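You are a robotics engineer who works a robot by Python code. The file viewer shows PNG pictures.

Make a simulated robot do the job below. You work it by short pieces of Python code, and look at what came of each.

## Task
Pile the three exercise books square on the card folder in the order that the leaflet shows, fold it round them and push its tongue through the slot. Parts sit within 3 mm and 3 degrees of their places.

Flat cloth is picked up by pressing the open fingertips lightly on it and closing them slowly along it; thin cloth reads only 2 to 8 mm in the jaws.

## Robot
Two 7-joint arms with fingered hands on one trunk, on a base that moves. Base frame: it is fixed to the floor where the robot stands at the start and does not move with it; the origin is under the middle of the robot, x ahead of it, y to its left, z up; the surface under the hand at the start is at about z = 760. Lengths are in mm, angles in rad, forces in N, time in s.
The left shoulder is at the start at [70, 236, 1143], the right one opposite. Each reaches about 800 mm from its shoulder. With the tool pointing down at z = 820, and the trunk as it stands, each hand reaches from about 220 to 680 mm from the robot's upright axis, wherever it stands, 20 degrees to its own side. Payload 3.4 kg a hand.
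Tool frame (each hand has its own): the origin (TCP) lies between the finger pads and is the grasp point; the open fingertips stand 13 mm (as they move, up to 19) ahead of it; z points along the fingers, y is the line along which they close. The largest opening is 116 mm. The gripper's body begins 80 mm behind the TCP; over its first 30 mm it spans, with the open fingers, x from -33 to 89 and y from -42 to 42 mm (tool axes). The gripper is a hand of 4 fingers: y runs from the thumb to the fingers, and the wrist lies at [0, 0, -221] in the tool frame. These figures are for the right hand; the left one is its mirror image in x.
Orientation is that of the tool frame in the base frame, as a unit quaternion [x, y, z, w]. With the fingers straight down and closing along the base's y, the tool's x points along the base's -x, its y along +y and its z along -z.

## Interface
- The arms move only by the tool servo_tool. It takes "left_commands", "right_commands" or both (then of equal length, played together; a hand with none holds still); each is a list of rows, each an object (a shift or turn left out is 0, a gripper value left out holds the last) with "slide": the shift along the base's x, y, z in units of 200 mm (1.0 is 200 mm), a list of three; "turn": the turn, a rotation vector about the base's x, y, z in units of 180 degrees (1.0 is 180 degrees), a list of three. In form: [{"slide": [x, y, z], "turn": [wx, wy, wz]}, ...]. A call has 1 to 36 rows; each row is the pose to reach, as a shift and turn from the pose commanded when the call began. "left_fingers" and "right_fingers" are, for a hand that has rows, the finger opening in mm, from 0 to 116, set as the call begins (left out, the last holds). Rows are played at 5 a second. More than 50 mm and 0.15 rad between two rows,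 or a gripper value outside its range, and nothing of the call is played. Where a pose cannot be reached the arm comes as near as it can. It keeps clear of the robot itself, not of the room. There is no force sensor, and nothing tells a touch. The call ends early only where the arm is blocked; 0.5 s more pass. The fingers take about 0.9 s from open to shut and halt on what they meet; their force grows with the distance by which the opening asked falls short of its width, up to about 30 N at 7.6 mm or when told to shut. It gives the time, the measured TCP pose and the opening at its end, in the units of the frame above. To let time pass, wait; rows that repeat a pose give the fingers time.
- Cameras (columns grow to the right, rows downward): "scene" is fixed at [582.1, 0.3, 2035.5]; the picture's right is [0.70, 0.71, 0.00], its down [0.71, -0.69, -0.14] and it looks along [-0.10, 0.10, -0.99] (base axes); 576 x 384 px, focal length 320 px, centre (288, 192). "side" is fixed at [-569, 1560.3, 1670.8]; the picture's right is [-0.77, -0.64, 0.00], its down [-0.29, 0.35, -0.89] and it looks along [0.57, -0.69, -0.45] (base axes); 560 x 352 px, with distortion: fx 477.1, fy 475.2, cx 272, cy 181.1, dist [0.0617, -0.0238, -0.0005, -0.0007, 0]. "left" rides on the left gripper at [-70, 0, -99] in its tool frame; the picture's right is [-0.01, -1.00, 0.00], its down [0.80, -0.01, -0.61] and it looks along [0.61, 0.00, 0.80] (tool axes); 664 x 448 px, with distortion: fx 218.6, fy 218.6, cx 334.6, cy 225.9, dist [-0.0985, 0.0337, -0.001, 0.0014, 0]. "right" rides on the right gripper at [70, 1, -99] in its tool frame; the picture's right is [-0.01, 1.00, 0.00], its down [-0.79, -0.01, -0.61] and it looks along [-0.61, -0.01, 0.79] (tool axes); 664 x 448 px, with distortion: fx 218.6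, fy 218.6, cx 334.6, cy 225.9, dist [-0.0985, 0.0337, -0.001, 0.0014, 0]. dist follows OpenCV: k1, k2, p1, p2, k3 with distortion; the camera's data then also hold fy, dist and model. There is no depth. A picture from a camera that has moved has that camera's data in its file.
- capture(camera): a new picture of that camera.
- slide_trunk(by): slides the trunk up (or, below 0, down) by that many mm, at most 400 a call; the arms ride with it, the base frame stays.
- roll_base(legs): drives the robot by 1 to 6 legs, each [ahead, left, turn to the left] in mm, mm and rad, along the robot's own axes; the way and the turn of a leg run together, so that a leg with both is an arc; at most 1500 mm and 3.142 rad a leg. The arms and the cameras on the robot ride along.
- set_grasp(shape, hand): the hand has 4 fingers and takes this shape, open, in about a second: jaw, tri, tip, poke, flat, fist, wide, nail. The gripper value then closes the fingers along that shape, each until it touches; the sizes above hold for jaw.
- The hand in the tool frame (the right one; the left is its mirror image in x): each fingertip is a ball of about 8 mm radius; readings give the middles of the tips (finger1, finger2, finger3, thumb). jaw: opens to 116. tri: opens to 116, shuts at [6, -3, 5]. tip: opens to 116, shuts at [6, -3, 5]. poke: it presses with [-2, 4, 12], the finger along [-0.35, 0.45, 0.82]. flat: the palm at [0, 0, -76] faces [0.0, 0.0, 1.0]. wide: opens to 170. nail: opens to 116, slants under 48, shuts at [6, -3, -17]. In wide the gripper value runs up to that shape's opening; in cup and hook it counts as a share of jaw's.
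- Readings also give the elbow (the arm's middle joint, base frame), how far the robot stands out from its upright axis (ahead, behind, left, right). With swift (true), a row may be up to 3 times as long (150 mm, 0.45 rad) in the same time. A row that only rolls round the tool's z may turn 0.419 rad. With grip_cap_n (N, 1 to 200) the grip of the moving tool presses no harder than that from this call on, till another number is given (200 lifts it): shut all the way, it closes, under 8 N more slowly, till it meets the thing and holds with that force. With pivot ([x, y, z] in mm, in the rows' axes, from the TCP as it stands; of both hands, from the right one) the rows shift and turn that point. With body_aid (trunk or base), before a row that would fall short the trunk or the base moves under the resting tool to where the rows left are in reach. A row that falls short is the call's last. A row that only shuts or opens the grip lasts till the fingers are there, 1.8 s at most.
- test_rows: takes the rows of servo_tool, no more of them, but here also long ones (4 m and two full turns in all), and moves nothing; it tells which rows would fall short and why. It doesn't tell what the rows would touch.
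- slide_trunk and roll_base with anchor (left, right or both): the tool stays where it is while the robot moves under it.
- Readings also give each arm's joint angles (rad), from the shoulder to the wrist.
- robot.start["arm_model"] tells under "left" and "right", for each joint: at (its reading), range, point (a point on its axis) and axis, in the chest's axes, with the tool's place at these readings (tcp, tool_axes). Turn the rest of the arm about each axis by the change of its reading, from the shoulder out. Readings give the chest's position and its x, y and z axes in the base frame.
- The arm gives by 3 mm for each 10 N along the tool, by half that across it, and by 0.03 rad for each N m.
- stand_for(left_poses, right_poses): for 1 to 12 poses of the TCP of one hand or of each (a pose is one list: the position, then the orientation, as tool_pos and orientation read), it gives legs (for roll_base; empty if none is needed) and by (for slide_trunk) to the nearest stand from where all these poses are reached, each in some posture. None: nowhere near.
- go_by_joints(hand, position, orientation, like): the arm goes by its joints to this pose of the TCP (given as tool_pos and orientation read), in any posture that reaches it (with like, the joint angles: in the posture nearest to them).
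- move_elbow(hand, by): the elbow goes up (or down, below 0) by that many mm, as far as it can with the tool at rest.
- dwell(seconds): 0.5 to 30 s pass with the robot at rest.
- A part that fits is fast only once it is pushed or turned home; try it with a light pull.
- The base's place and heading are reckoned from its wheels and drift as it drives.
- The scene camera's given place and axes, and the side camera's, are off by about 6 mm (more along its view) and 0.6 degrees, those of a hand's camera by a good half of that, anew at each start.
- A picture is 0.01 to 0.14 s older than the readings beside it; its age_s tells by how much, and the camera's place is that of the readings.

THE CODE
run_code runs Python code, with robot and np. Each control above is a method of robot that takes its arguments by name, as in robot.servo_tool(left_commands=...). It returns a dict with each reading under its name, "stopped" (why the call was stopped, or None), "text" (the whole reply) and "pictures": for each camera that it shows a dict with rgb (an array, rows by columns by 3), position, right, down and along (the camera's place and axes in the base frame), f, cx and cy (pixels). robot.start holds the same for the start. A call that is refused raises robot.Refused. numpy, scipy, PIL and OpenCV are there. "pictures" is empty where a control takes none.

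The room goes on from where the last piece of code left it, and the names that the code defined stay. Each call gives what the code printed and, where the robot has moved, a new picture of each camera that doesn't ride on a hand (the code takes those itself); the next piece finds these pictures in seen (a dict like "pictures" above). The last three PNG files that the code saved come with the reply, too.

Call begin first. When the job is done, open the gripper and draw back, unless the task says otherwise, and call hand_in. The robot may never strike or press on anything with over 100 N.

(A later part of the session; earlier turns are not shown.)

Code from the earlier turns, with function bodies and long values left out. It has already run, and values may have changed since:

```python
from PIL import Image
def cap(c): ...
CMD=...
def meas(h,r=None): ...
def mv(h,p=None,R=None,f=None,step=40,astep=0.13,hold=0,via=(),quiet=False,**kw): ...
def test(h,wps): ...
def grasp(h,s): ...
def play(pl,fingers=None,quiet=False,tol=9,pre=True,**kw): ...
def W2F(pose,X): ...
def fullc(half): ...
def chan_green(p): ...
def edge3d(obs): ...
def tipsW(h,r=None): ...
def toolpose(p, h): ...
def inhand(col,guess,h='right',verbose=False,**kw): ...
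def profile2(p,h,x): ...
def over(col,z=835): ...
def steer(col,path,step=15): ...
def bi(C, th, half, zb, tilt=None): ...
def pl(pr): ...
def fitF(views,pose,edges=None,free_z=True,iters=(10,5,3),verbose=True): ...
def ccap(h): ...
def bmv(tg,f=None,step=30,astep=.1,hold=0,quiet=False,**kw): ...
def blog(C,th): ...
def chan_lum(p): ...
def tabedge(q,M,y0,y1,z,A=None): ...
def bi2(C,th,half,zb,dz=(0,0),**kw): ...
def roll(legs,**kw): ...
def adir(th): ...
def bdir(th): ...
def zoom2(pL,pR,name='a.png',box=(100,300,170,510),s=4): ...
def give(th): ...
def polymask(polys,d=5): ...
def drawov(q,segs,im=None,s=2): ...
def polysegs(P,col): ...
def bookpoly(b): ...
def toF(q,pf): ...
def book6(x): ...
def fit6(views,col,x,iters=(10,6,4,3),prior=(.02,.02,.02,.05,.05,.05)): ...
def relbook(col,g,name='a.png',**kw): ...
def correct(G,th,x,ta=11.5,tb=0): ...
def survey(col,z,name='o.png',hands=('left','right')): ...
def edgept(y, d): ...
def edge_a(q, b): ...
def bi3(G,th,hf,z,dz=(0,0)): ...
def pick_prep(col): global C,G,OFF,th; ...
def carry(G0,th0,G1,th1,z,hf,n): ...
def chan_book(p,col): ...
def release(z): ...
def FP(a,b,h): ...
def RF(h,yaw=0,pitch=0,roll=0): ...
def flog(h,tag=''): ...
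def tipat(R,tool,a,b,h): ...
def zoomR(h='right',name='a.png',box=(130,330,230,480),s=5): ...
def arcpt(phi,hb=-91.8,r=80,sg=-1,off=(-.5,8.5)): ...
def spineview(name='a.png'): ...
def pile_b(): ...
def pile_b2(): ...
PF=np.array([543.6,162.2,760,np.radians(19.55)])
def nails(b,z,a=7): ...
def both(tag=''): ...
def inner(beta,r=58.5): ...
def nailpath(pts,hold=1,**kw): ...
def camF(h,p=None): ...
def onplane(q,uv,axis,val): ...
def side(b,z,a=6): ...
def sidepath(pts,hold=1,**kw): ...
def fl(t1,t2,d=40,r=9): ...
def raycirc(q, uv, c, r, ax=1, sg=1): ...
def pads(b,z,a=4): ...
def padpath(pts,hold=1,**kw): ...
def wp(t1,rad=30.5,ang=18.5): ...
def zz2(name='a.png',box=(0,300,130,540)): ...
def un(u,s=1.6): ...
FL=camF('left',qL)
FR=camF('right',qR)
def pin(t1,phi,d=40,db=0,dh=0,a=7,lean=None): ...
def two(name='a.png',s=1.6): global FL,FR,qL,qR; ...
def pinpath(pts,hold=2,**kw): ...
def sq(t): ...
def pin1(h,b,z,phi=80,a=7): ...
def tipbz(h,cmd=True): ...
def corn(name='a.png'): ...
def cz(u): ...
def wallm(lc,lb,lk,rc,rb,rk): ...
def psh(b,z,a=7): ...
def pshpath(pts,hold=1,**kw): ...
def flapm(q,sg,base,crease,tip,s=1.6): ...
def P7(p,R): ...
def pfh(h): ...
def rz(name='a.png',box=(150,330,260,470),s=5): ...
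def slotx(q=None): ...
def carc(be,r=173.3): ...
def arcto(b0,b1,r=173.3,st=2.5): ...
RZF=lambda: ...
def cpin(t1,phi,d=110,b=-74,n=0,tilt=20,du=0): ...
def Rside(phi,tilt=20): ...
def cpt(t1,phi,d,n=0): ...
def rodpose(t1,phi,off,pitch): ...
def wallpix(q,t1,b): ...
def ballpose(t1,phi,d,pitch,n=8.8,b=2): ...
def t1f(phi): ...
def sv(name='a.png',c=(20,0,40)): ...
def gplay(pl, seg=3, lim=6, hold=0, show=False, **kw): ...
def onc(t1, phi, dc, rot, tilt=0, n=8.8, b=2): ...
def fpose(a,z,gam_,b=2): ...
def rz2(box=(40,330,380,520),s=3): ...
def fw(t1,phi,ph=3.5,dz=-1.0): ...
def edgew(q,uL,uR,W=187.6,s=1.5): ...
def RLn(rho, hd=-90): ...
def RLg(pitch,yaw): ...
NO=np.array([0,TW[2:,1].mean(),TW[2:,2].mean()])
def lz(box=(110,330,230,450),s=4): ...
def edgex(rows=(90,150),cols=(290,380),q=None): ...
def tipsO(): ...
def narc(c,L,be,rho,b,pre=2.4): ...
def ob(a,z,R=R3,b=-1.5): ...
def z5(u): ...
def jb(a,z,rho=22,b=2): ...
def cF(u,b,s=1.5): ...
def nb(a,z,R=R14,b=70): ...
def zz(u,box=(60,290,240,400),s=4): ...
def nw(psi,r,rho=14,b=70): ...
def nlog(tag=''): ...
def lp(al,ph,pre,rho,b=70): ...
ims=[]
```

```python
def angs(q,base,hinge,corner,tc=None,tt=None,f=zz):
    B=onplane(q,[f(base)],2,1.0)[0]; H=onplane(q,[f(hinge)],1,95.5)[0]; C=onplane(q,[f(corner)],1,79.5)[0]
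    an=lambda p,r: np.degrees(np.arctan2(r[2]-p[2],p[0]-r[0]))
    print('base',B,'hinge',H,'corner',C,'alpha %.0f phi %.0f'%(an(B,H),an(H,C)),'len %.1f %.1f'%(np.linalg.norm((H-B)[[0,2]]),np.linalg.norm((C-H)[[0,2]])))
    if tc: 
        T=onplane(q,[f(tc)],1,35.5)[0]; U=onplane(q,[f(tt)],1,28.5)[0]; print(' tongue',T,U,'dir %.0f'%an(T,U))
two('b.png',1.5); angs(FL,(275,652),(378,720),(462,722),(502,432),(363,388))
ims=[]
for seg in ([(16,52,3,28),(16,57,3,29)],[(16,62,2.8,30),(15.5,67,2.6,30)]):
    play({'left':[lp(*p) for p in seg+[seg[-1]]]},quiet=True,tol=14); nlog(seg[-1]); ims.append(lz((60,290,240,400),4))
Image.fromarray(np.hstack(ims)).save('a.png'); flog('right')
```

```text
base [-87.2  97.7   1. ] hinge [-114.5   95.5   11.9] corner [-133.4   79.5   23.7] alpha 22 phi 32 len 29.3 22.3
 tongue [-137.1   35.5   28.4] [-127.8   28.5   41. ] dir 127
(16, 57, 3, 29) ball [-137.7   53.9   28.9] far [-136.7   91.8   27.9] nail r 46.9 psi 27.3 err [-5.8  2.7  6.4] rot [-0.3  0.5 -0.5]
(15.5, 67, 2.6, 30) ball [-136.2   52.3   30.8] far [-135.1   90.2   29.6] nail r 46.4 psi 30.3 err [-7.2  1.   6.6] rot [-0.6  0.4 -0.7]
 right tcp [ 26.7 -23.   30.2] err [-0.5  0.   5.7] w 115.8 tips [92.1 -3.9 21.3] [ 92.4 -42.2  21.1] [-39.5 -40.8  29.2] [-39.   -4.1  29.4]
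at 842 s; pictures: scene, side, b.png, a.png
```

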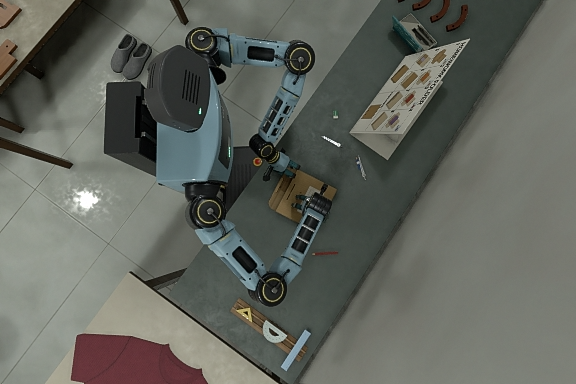

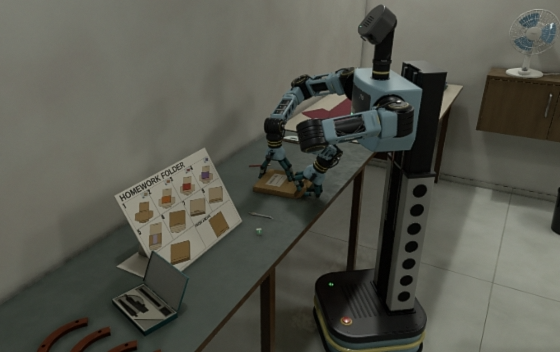

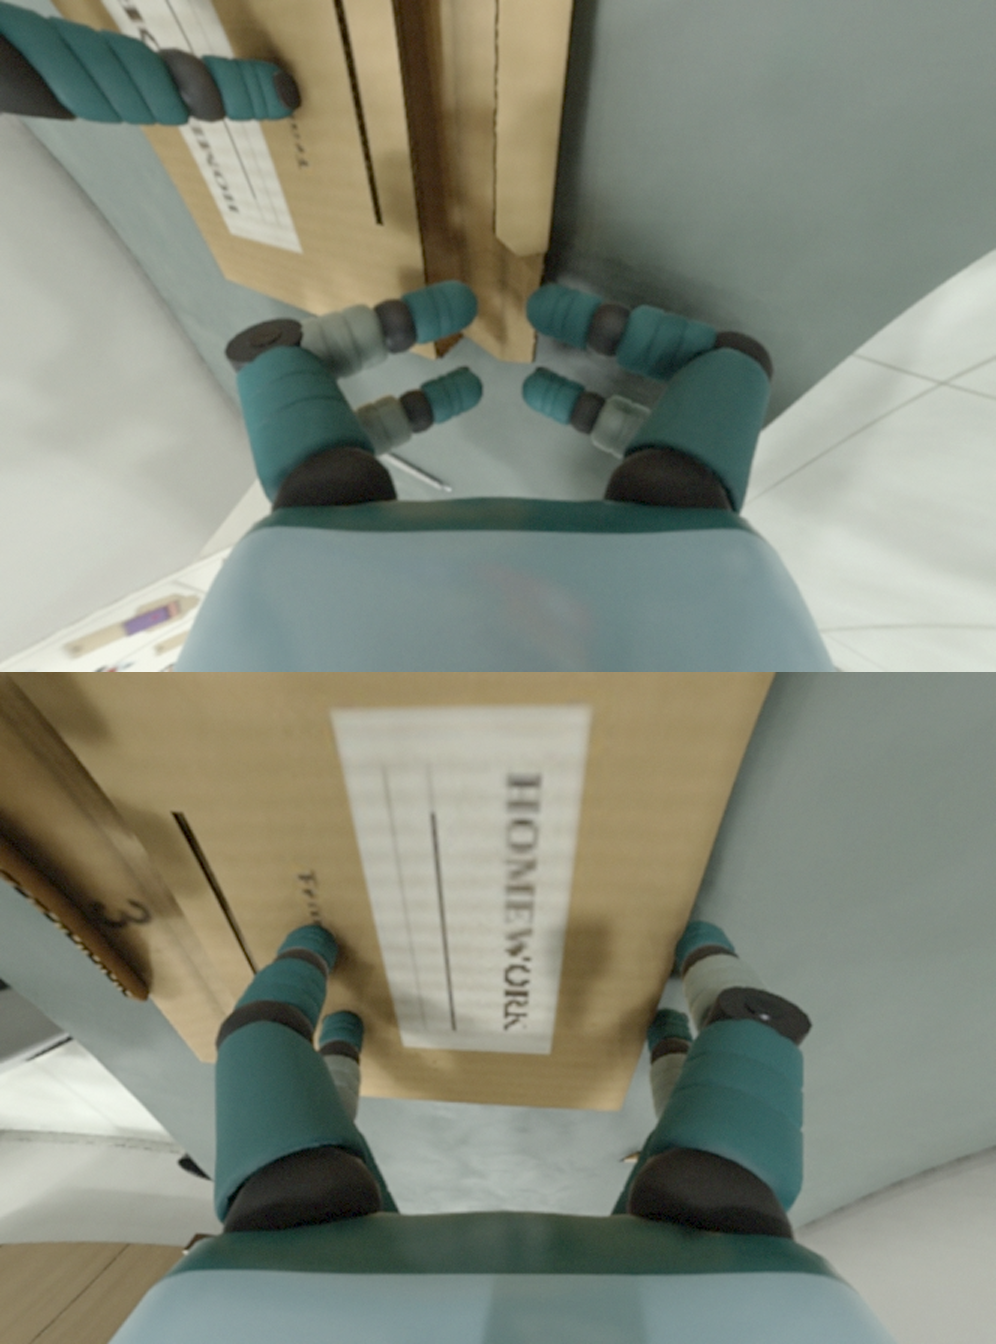

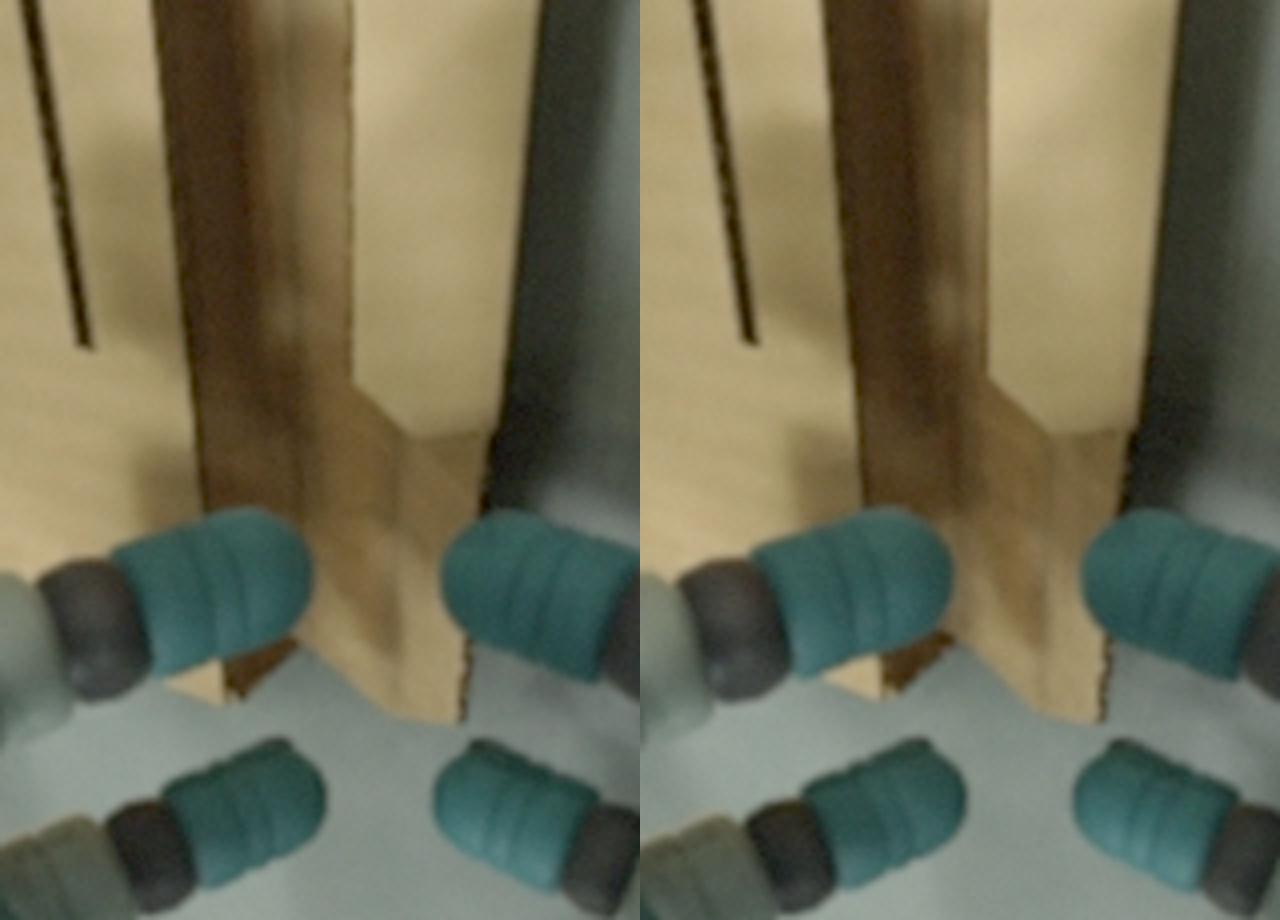

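```python
def ep(psi,r,rho=30,b=70):
    t=np.radians(psi); R=RLn(rho)
    return (tipat(R,NO,-90.5-r*np.cos(t)-6.6+1.5,b,.75+r*np.sin(t)+1.8-3.5),R)
test('left',[ep(39,42),ep(50,43.5),ep(65,44),ep(80,44),ep(95,44)])
ims=[]
for seg in ([(38.5,41.7),(41,42.4),(43.5,43)],[(46,43.3),(48.5,43.5),(51,43.5)]):
    play({'left':[ep(*p) for p in seg+[seg[-1]]]},quiet=True,tol=14); nlog(seg[-1]); ims.append(lz((60,290,240,400),4))
Image.fromarray(np.hstack(ims)).save('a.png'); flog('right'); two('b.png',1.5)
```

```text
every row is in reach
left fingertips at the last pose, as now bent (base frame): [[466.0, 186.0, 822.0], [453.0, 222.0, 822.0], [428.0, 213.0, 807.0], [441.0, 177.0, 808.0]]
(43.5, 43) ball [-133.1   52.4   35.8] far [-132.    89.8   35.1] nail r 46.7 psi 37.5 err [-5.8  0.8  6.5] rot [-0.6  0.5 -0.5]
(51, 43.5) ball [-124.1   54.9   40.5] far [-125.4   91.8   38.7] nail r 43.4 psi 49.8 err [-2.9  2.8  6. ] rot [-0.7  0.3 -0.4]
 right tcp [ 28.6 -23.4  29.9] err [ 1.5 -0.4  5.4] w 115.5 tips [94.2 -4.5 21. ] [ 93.9 -42.9  20.5] [-37.9 -42.2  27.8] [-37.1  -4.8  28.2]
at 845 s; pictures: scene, side, a.png, b.png
```

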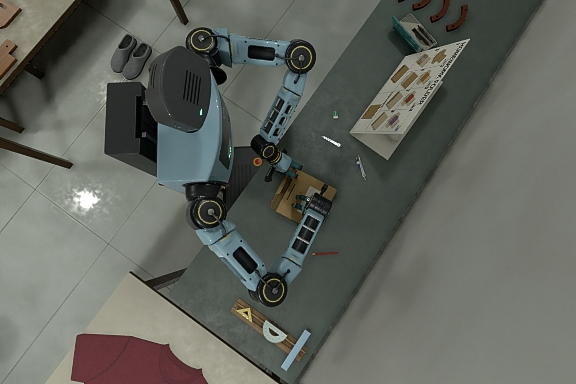

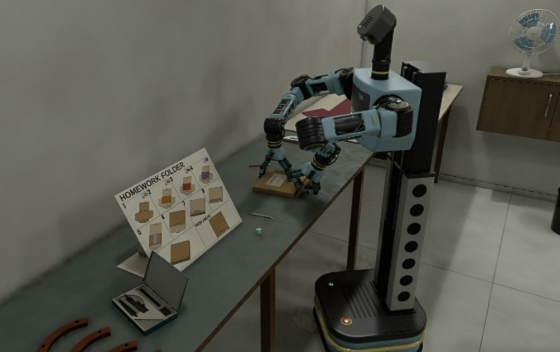

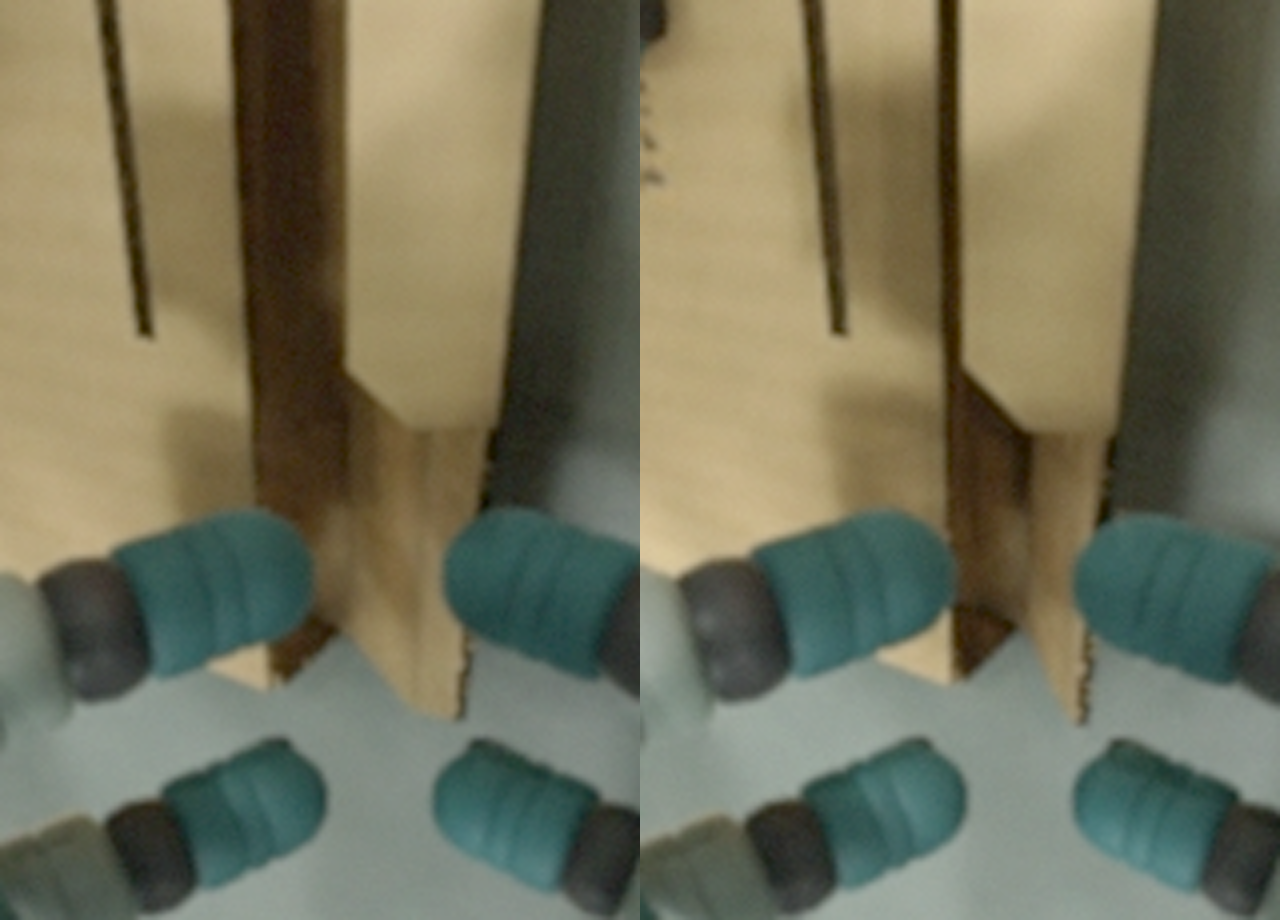

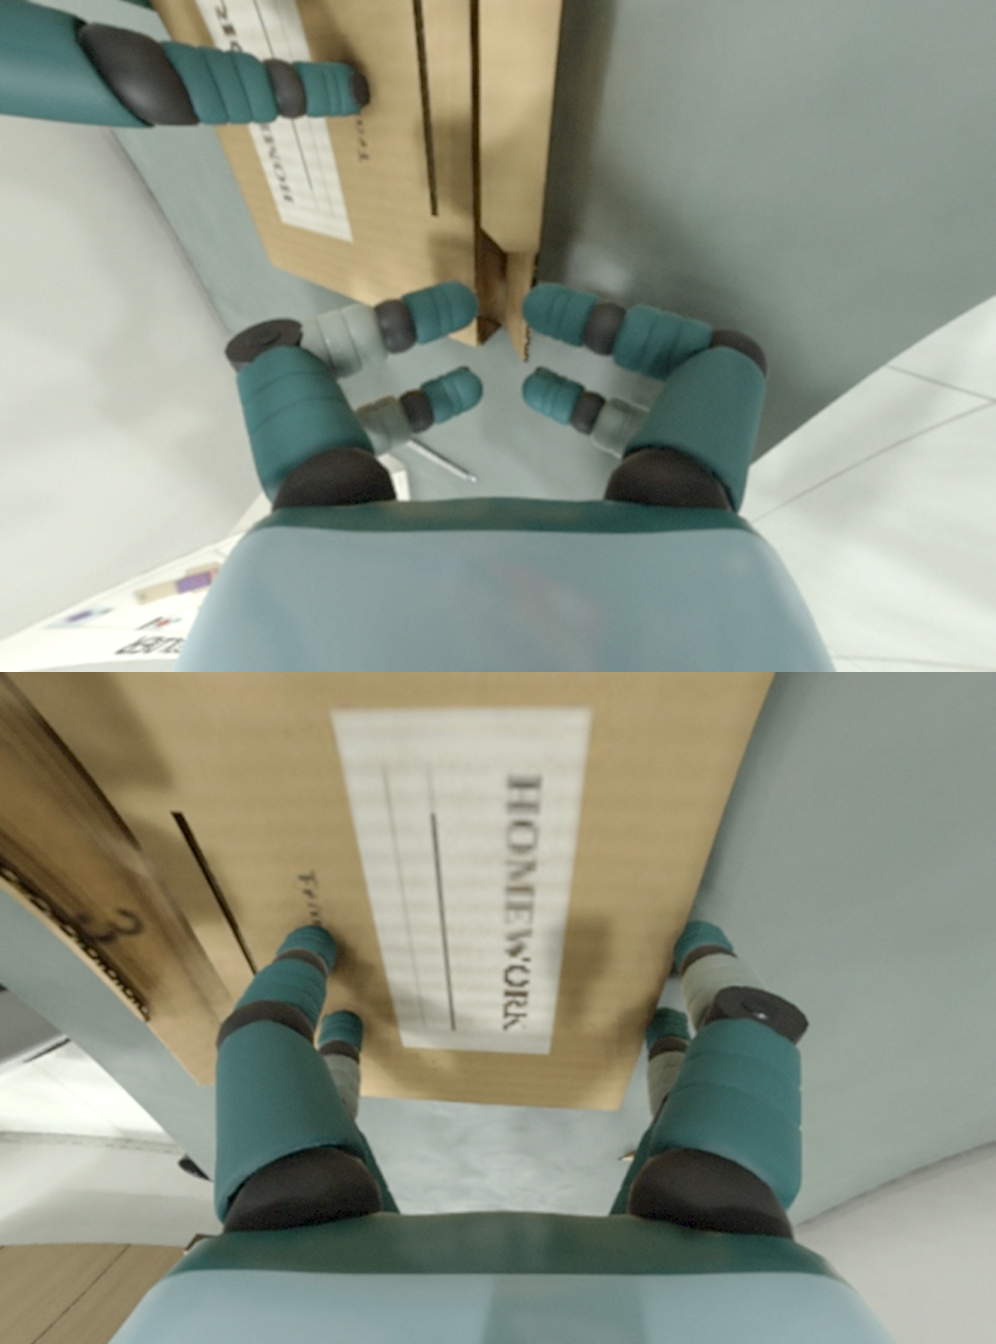

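```python
angs(FL,(378,628),(408,700),(445,722),(478,432),(325,365))
ims=[]
for seg in ([(54,43.8),(57,44),(60,44),(63,43.8)],[(66,43.5),(69,43.2),(72,43),(75,42.7)]):
    play({'left':[ep(*p) for p in seg+[seg[-1]]]},quiet=True,tol=14); nlog(seg[-1]); ims.append(lz((60,290,240,400),4))
Image.fromarray(np.hstack(ims)).save('a.png'); flog('right'); two('b.png',1.5); sv('c.png',(-100,60,30))
```

```text
base [-82.9  98.5   1. ] hinge [-100.5   95.5   20.9] corner [-116.3   79.5   39.9] alpha 49 phi 50 len 26.6 24.7
 tongue [-120.    35.5   44.1] [-106.6   28.5   52. ] dir 149
(63, 43.8) ball [-119.    53.7   45. ] far [-118.7   90.7   43.9] nail r 44.1 psi 58.7 err [-3.7  1.7  6. ] rot [-0.7  0.4 -0.3]
(75, 42.7) ball [-109.    53.5   42.3] far [-108.8   90.3   43.7] nail r 37.2 psi 69.8 err [-2.5  1.4  3.6] rot [-0.4  0.3 -0.1]
 right tcp [ 28.3 -23.4  30.1] err [ 1.2 -0.4  5.6] w 115.3 tips [93.9 -4.3 21.5] [ 93.5 -43.1  21. ] [-38.2 -42.3  27.7] [-37.7  -3.7  30. ]
at 847 s; pictures: scene, side, a.png, b.png, c.png
```

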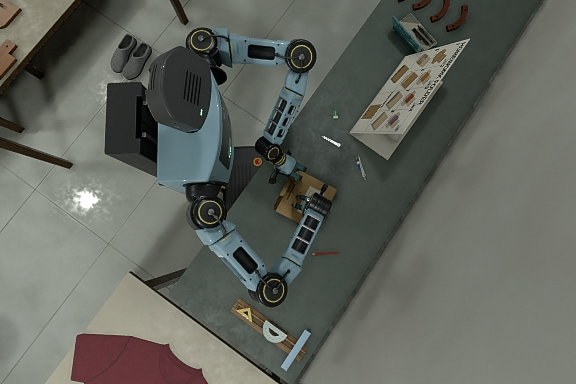

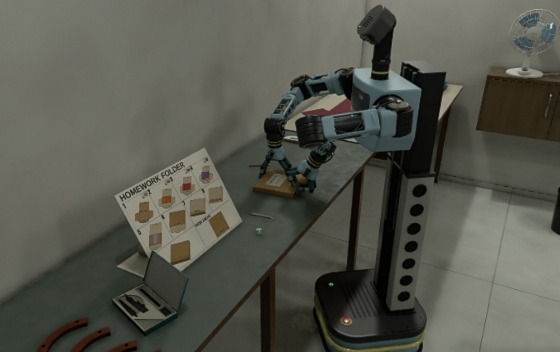

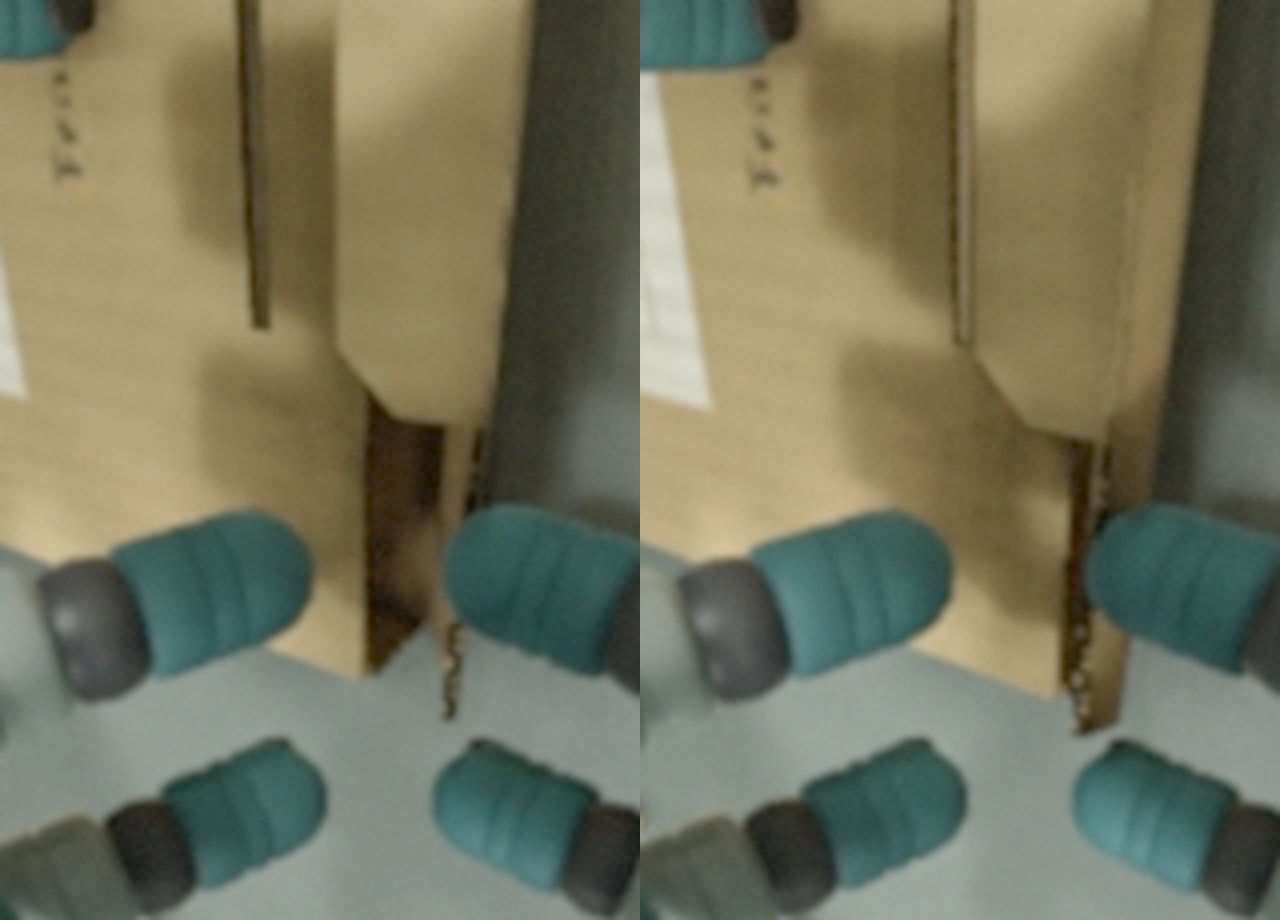

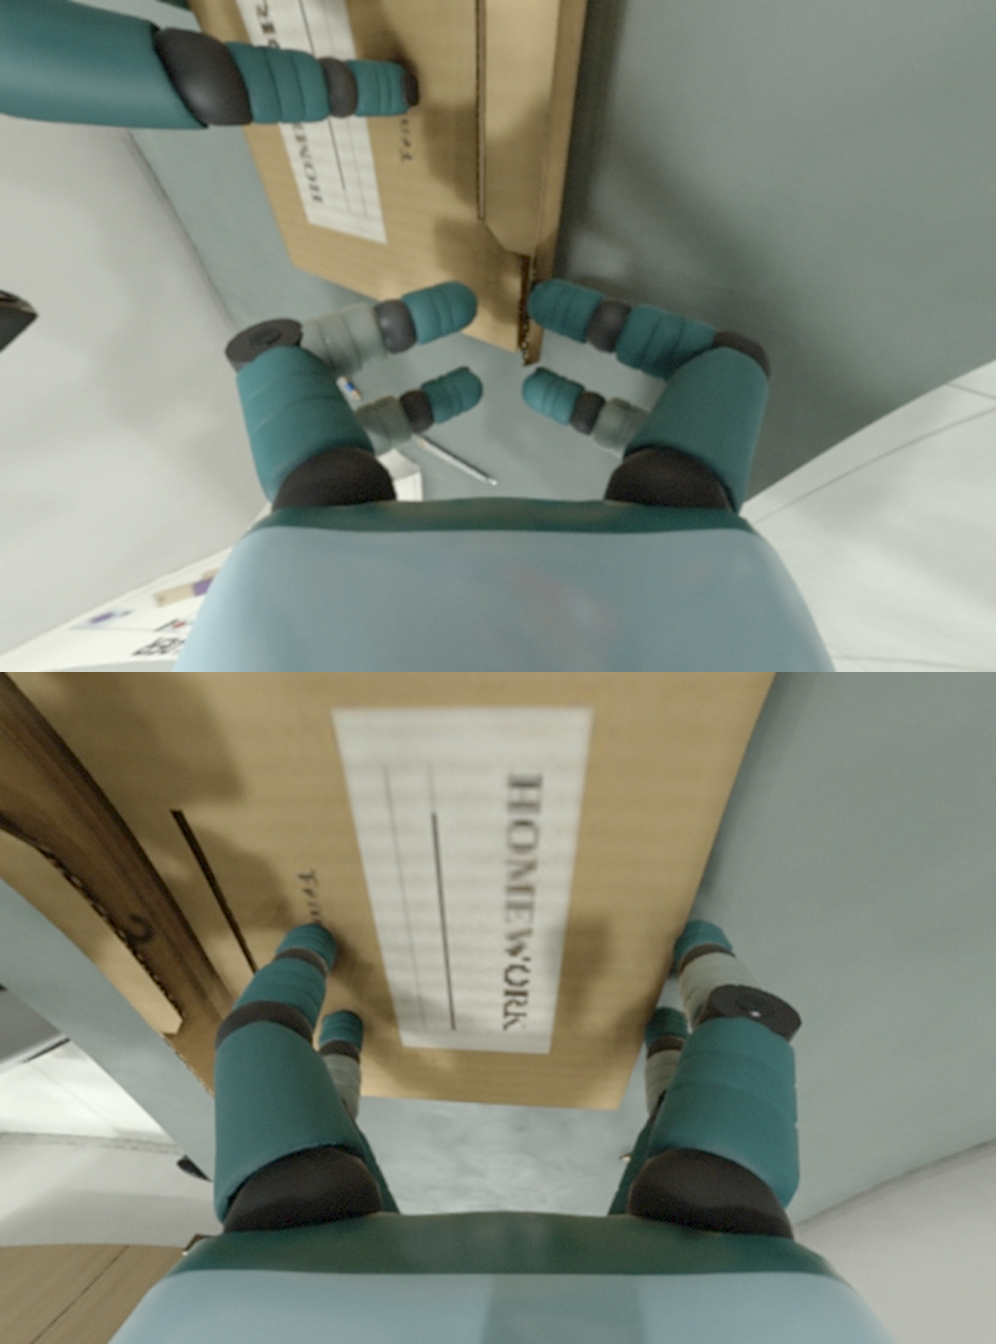

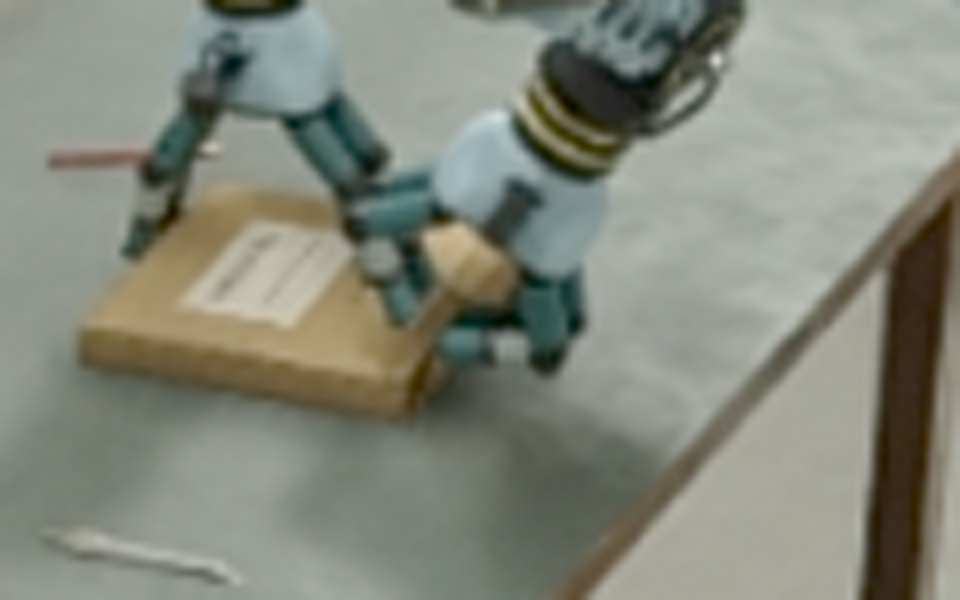

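```python
angs(FL,(455,640),(480,722),(440,735),(470,440),(335,345))
play({'left':[ep(70,40),ep(63,38),ep(55,38),ep(47,39),ep(42,43),ep(39,48),ep(38,55),ep(38,55)]},quiet=True,tol=14); nlog()
two('b.png',1.5); Image.fromarray(lz((60,290,240,400),4)).save('a.png'); sv('c.png',(-100,60,30)); flog('right')
```

```text
base [-80.4  97.9   1. ] hinge [-95.8  95.5  23.3] corner [-99.   79.5  46.1] alpha 55 phi 82 len 27.2 23.0
 tongue [-101.5   35.5   48.8] [-84.6  28.5  48. ] dir -177
 ball [-138.7   54.    38.1] far [-137.9   90.4   37. ] nail r 52.5 psi 35.8 err [0.7 1.6 4.1] rot [-0.4  0.4  0.1]
 right tcp [ 28.5 -22.9  29.9] err [1.3 0.1 5.4] w 115.8 tips [94.  -3.9 21.1] [ 93.7 -42.7  20.6] [-37.8 -41.6  29.2] [-37.   -4.5  29.3]
at 849 s; pictures: scene, side, b.png, a.png, c.png
```

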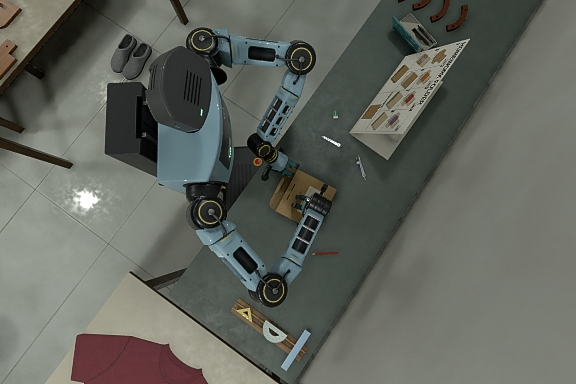

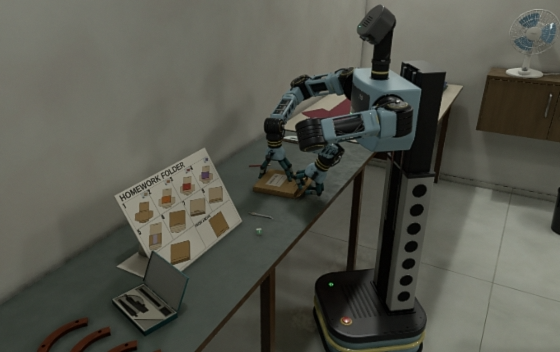

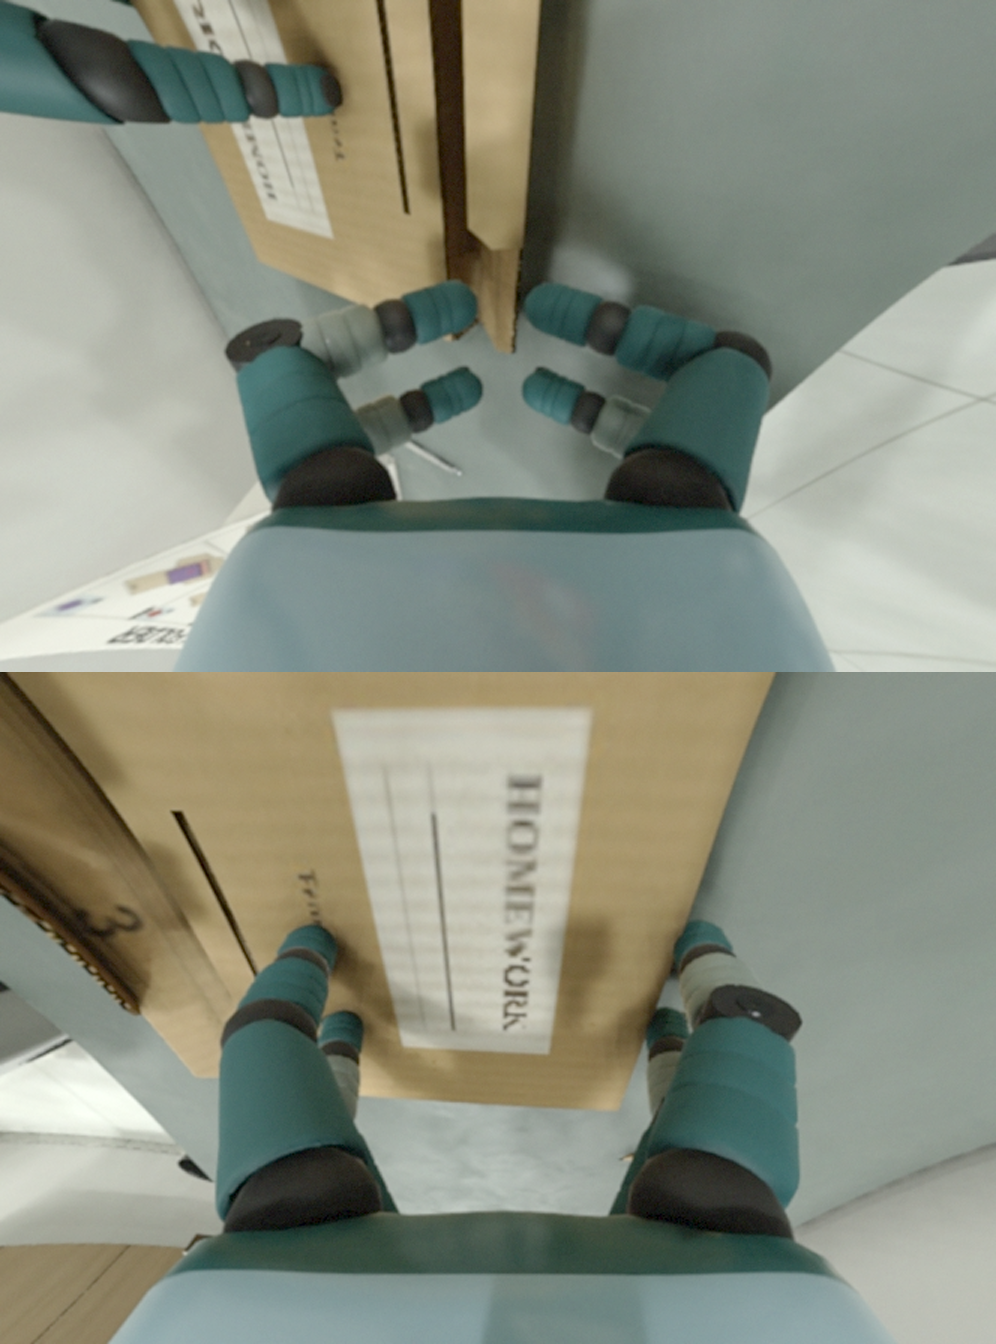

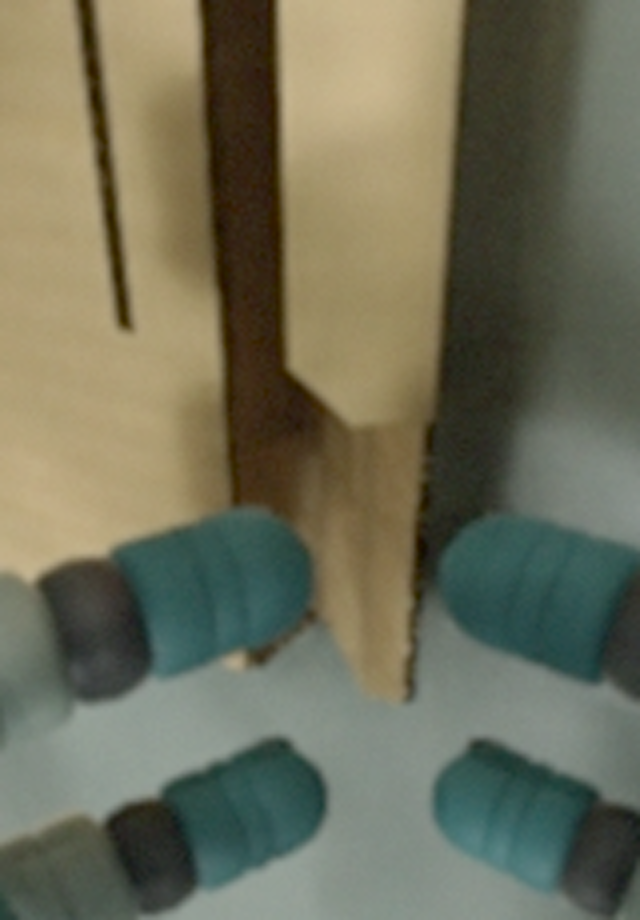

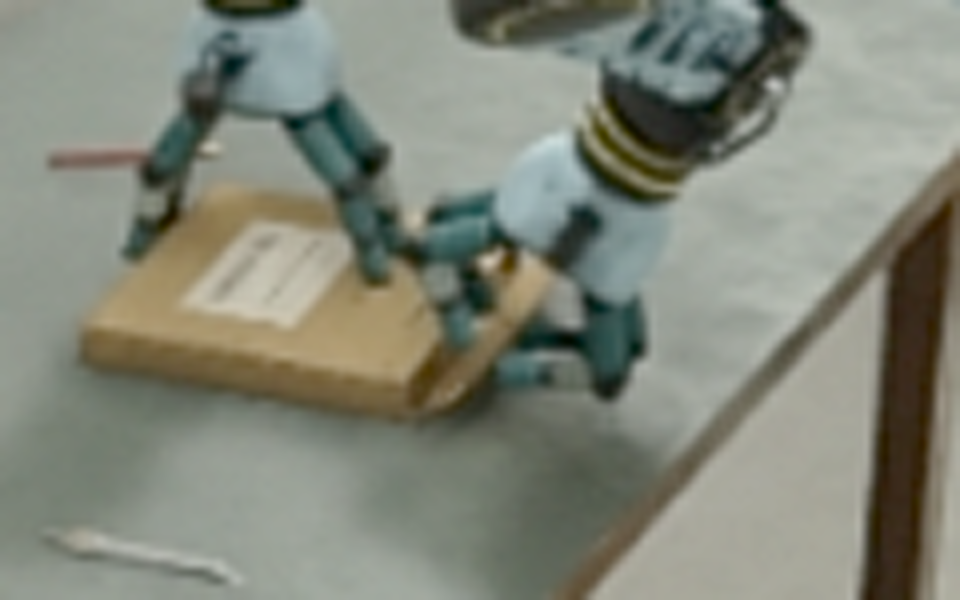

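```python
angs(FL,(318,618),(365,696),(405,702),(432,424),(287,368))
p,R=CMD['left']
mv('left',tipat(RLn(20),NO,-158,70,105),RLn(20),via=[(p+RZF().apply([-10,0,15]),R)],step=20,quiet=True,tol=14)
grasp('left','jaw'); r=play({'left':[CMD['left']]*4},{'left':16},quiet=True,tol=14)
TW=np.array(r['left_fingertips']); JO2=np.array([0,TW[2:,1].mean(),TW[2:,2].mean()]); print(TW,JO2)
both(); two('b.png',1.5)
```

```text
base [-86.5  97.4   1. ] hinge [-108.3   95.5   19.3] corner [-124.    79.5   34.3] alpha 40 phi 44 len 28.5 21.7
 tongue [-128.5   35.5   38.7] [-116.9   28.5   48.6] dir 139
left jaw 112.7 [[-18.9, 63.1, 5.0], [18.9, 62.7, 5.2], [18.4, -61.9, 4.9], [-18.9, -64.7, 4.9]]
[[-19.4  16.1   4.7]
 [ 19.2  15.3   4.5]
 [ 18.5 -15.6   4.8]
 [-18.  -15.9   5.3]] [  0.  -15.8   5. ]
 left tcp [-139.8   72.3   98.4] err [-2.1  2.3  4.5] w 14.6 tips [-123.    52.9   99.6] [-123.9   91.5   99.3] [-152.8   90.7   88.4] [-152.9   54.2   88.1]
 right tcp [ 26.5 -22.2  29.4] err [-0.6  0.8  4.9] w 115.5 tips [92.7 -2.7 21. ] [ 92.8 -41.   20.8] [-39.9 -40.7  28.3] [-40.1  -3.7  29.5]
at 854 s; pictures: scene, side, b.png
```

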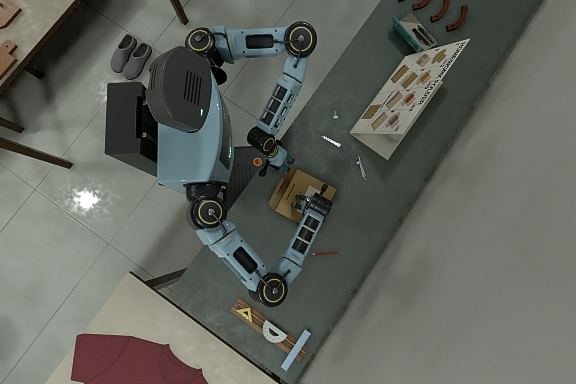

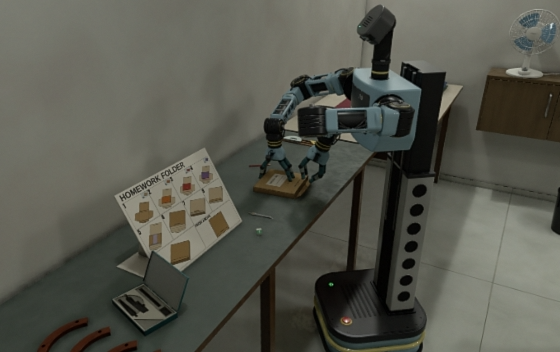

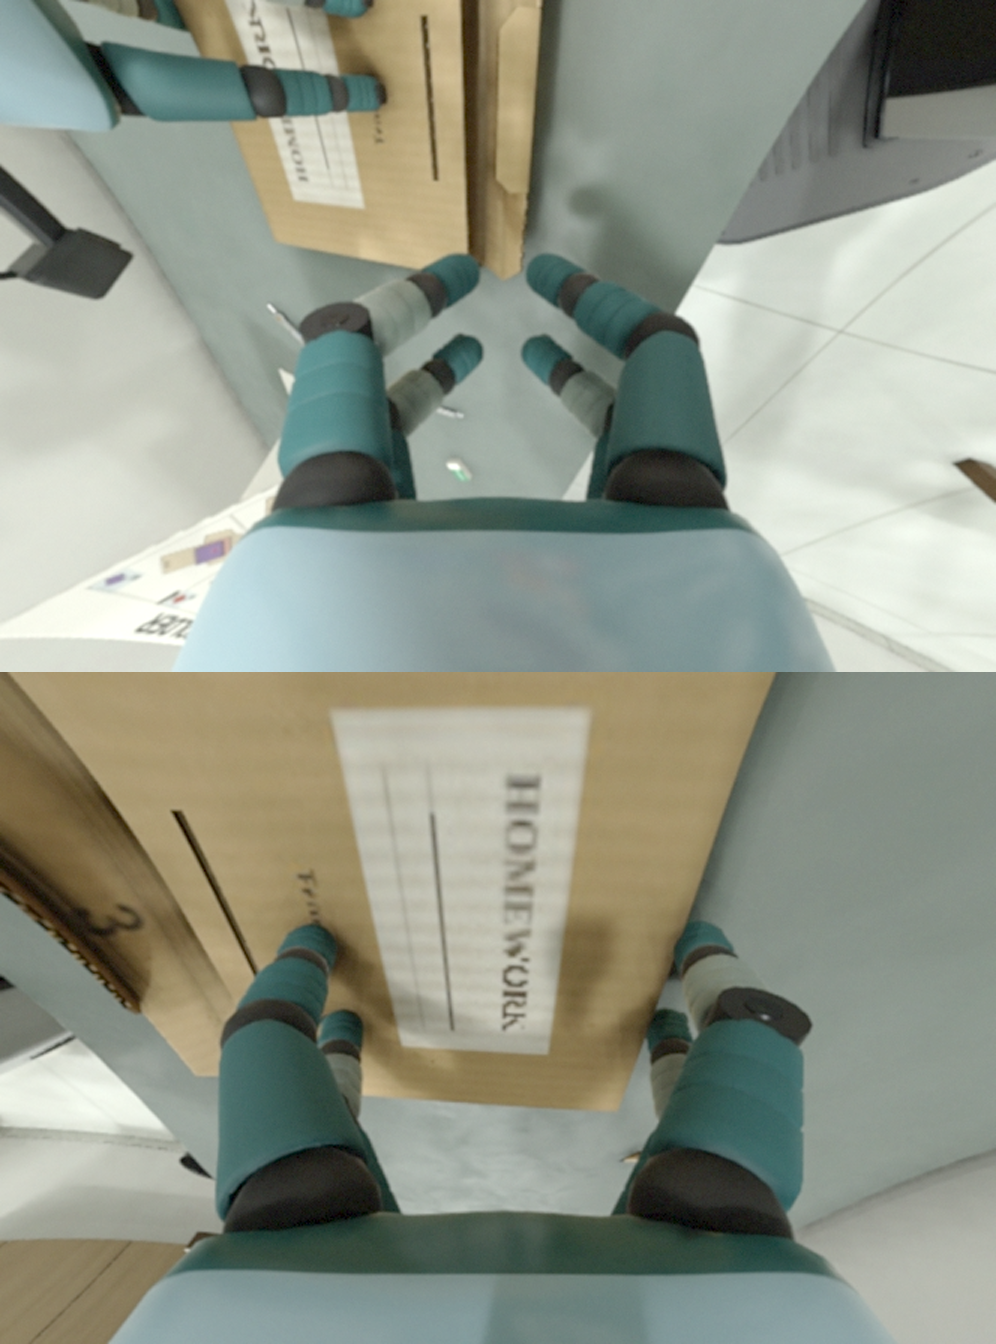

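```python
H0=np.array([-89.5,.75])
def uu(x): x=np.radians(x); return np.array([-np.cos(x),np.sin(x)])
def jo(a,z,rho=15,b=69): R=RLn(rho); return (tipat(R,JO2,a+1.5,b-1.8,z-4.0),R)
def bpos(al,ph,d,rr=8.0): return H0+24.3*uu(al)+d*uu(ph)+rr*uu(ph-90)
def st(al,ph,d,rho=15,rr=8.0): return jo(*bpos(al,ph,d,rr),rho)
def jlog(tag=''):
    P,R=meas('left'); T=W2F(PF,tipsW('left')); print(tag,'ball',T[3],'far',T[2],'err',W2F([0,0,0,PF[3]],P-CMD['left'][0]),'Rerr',W2F([0,0,0,PF[3]],meas('right')[0]-CMD['right'][0]))
test('left',[jo(-148,50),jo(-142,27),st(45,50,20),st(75,89,20),st(88,120,17),st(82,142,15,12),st(90,180,14,10)])
mv('left',*jo(-143,28,18),via=[jo(-150,55,18)],step=15,quiet=True,tol=14,hold=1); jlog('start')
ims=[lz((60,290,240,400),4)]
for seg in ([(40,44,20,18),(46,52,20,18),(53,61,20,18),(60,70,20,18)],[(66,78,20,18),(72,85,20,18),(78,93,20,18)]):
    play({'left':[st(*p) for p in seg+[seg[-1]]]},quiet=True,tol=14); jlog(seg[-1]); ims.append(lz((60,290,240,400),4))
Image.fromarray(np.hstack(ims)).save('a.png'); two('b.png',1.5)
```

```text
every row is in reach
left fingertips at the last pose, as now bent (base frame): [[488.0, 191.0, 799.0], [475.0, 226.0, 798.0], [445.0, 216.0, 793.0], [458.0, 180.0, 793.0]]
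start ball [-143.2   51.8   27.7] far [-143.1   88.3   28.1] err [-1.6  2.6  3.8] Rerr [-0.8  0.9  4.8]
(60, 70, 20, 18) ball [-115.8   47.8   37.2] far [-116.5   86.4   37.4] err [-0.9  0.1  4.3] Rerr [-1.   0.9  5. ]
(78, 93, 20, 18) ball [-102.7   51.8   45.8] far [-103.4   89.1   43.3] err [-2.3  2.8  3.1] Rerr [-1.   0.9  5.1]
at 859 s; pictures: scene, side, a.png, b.png
```

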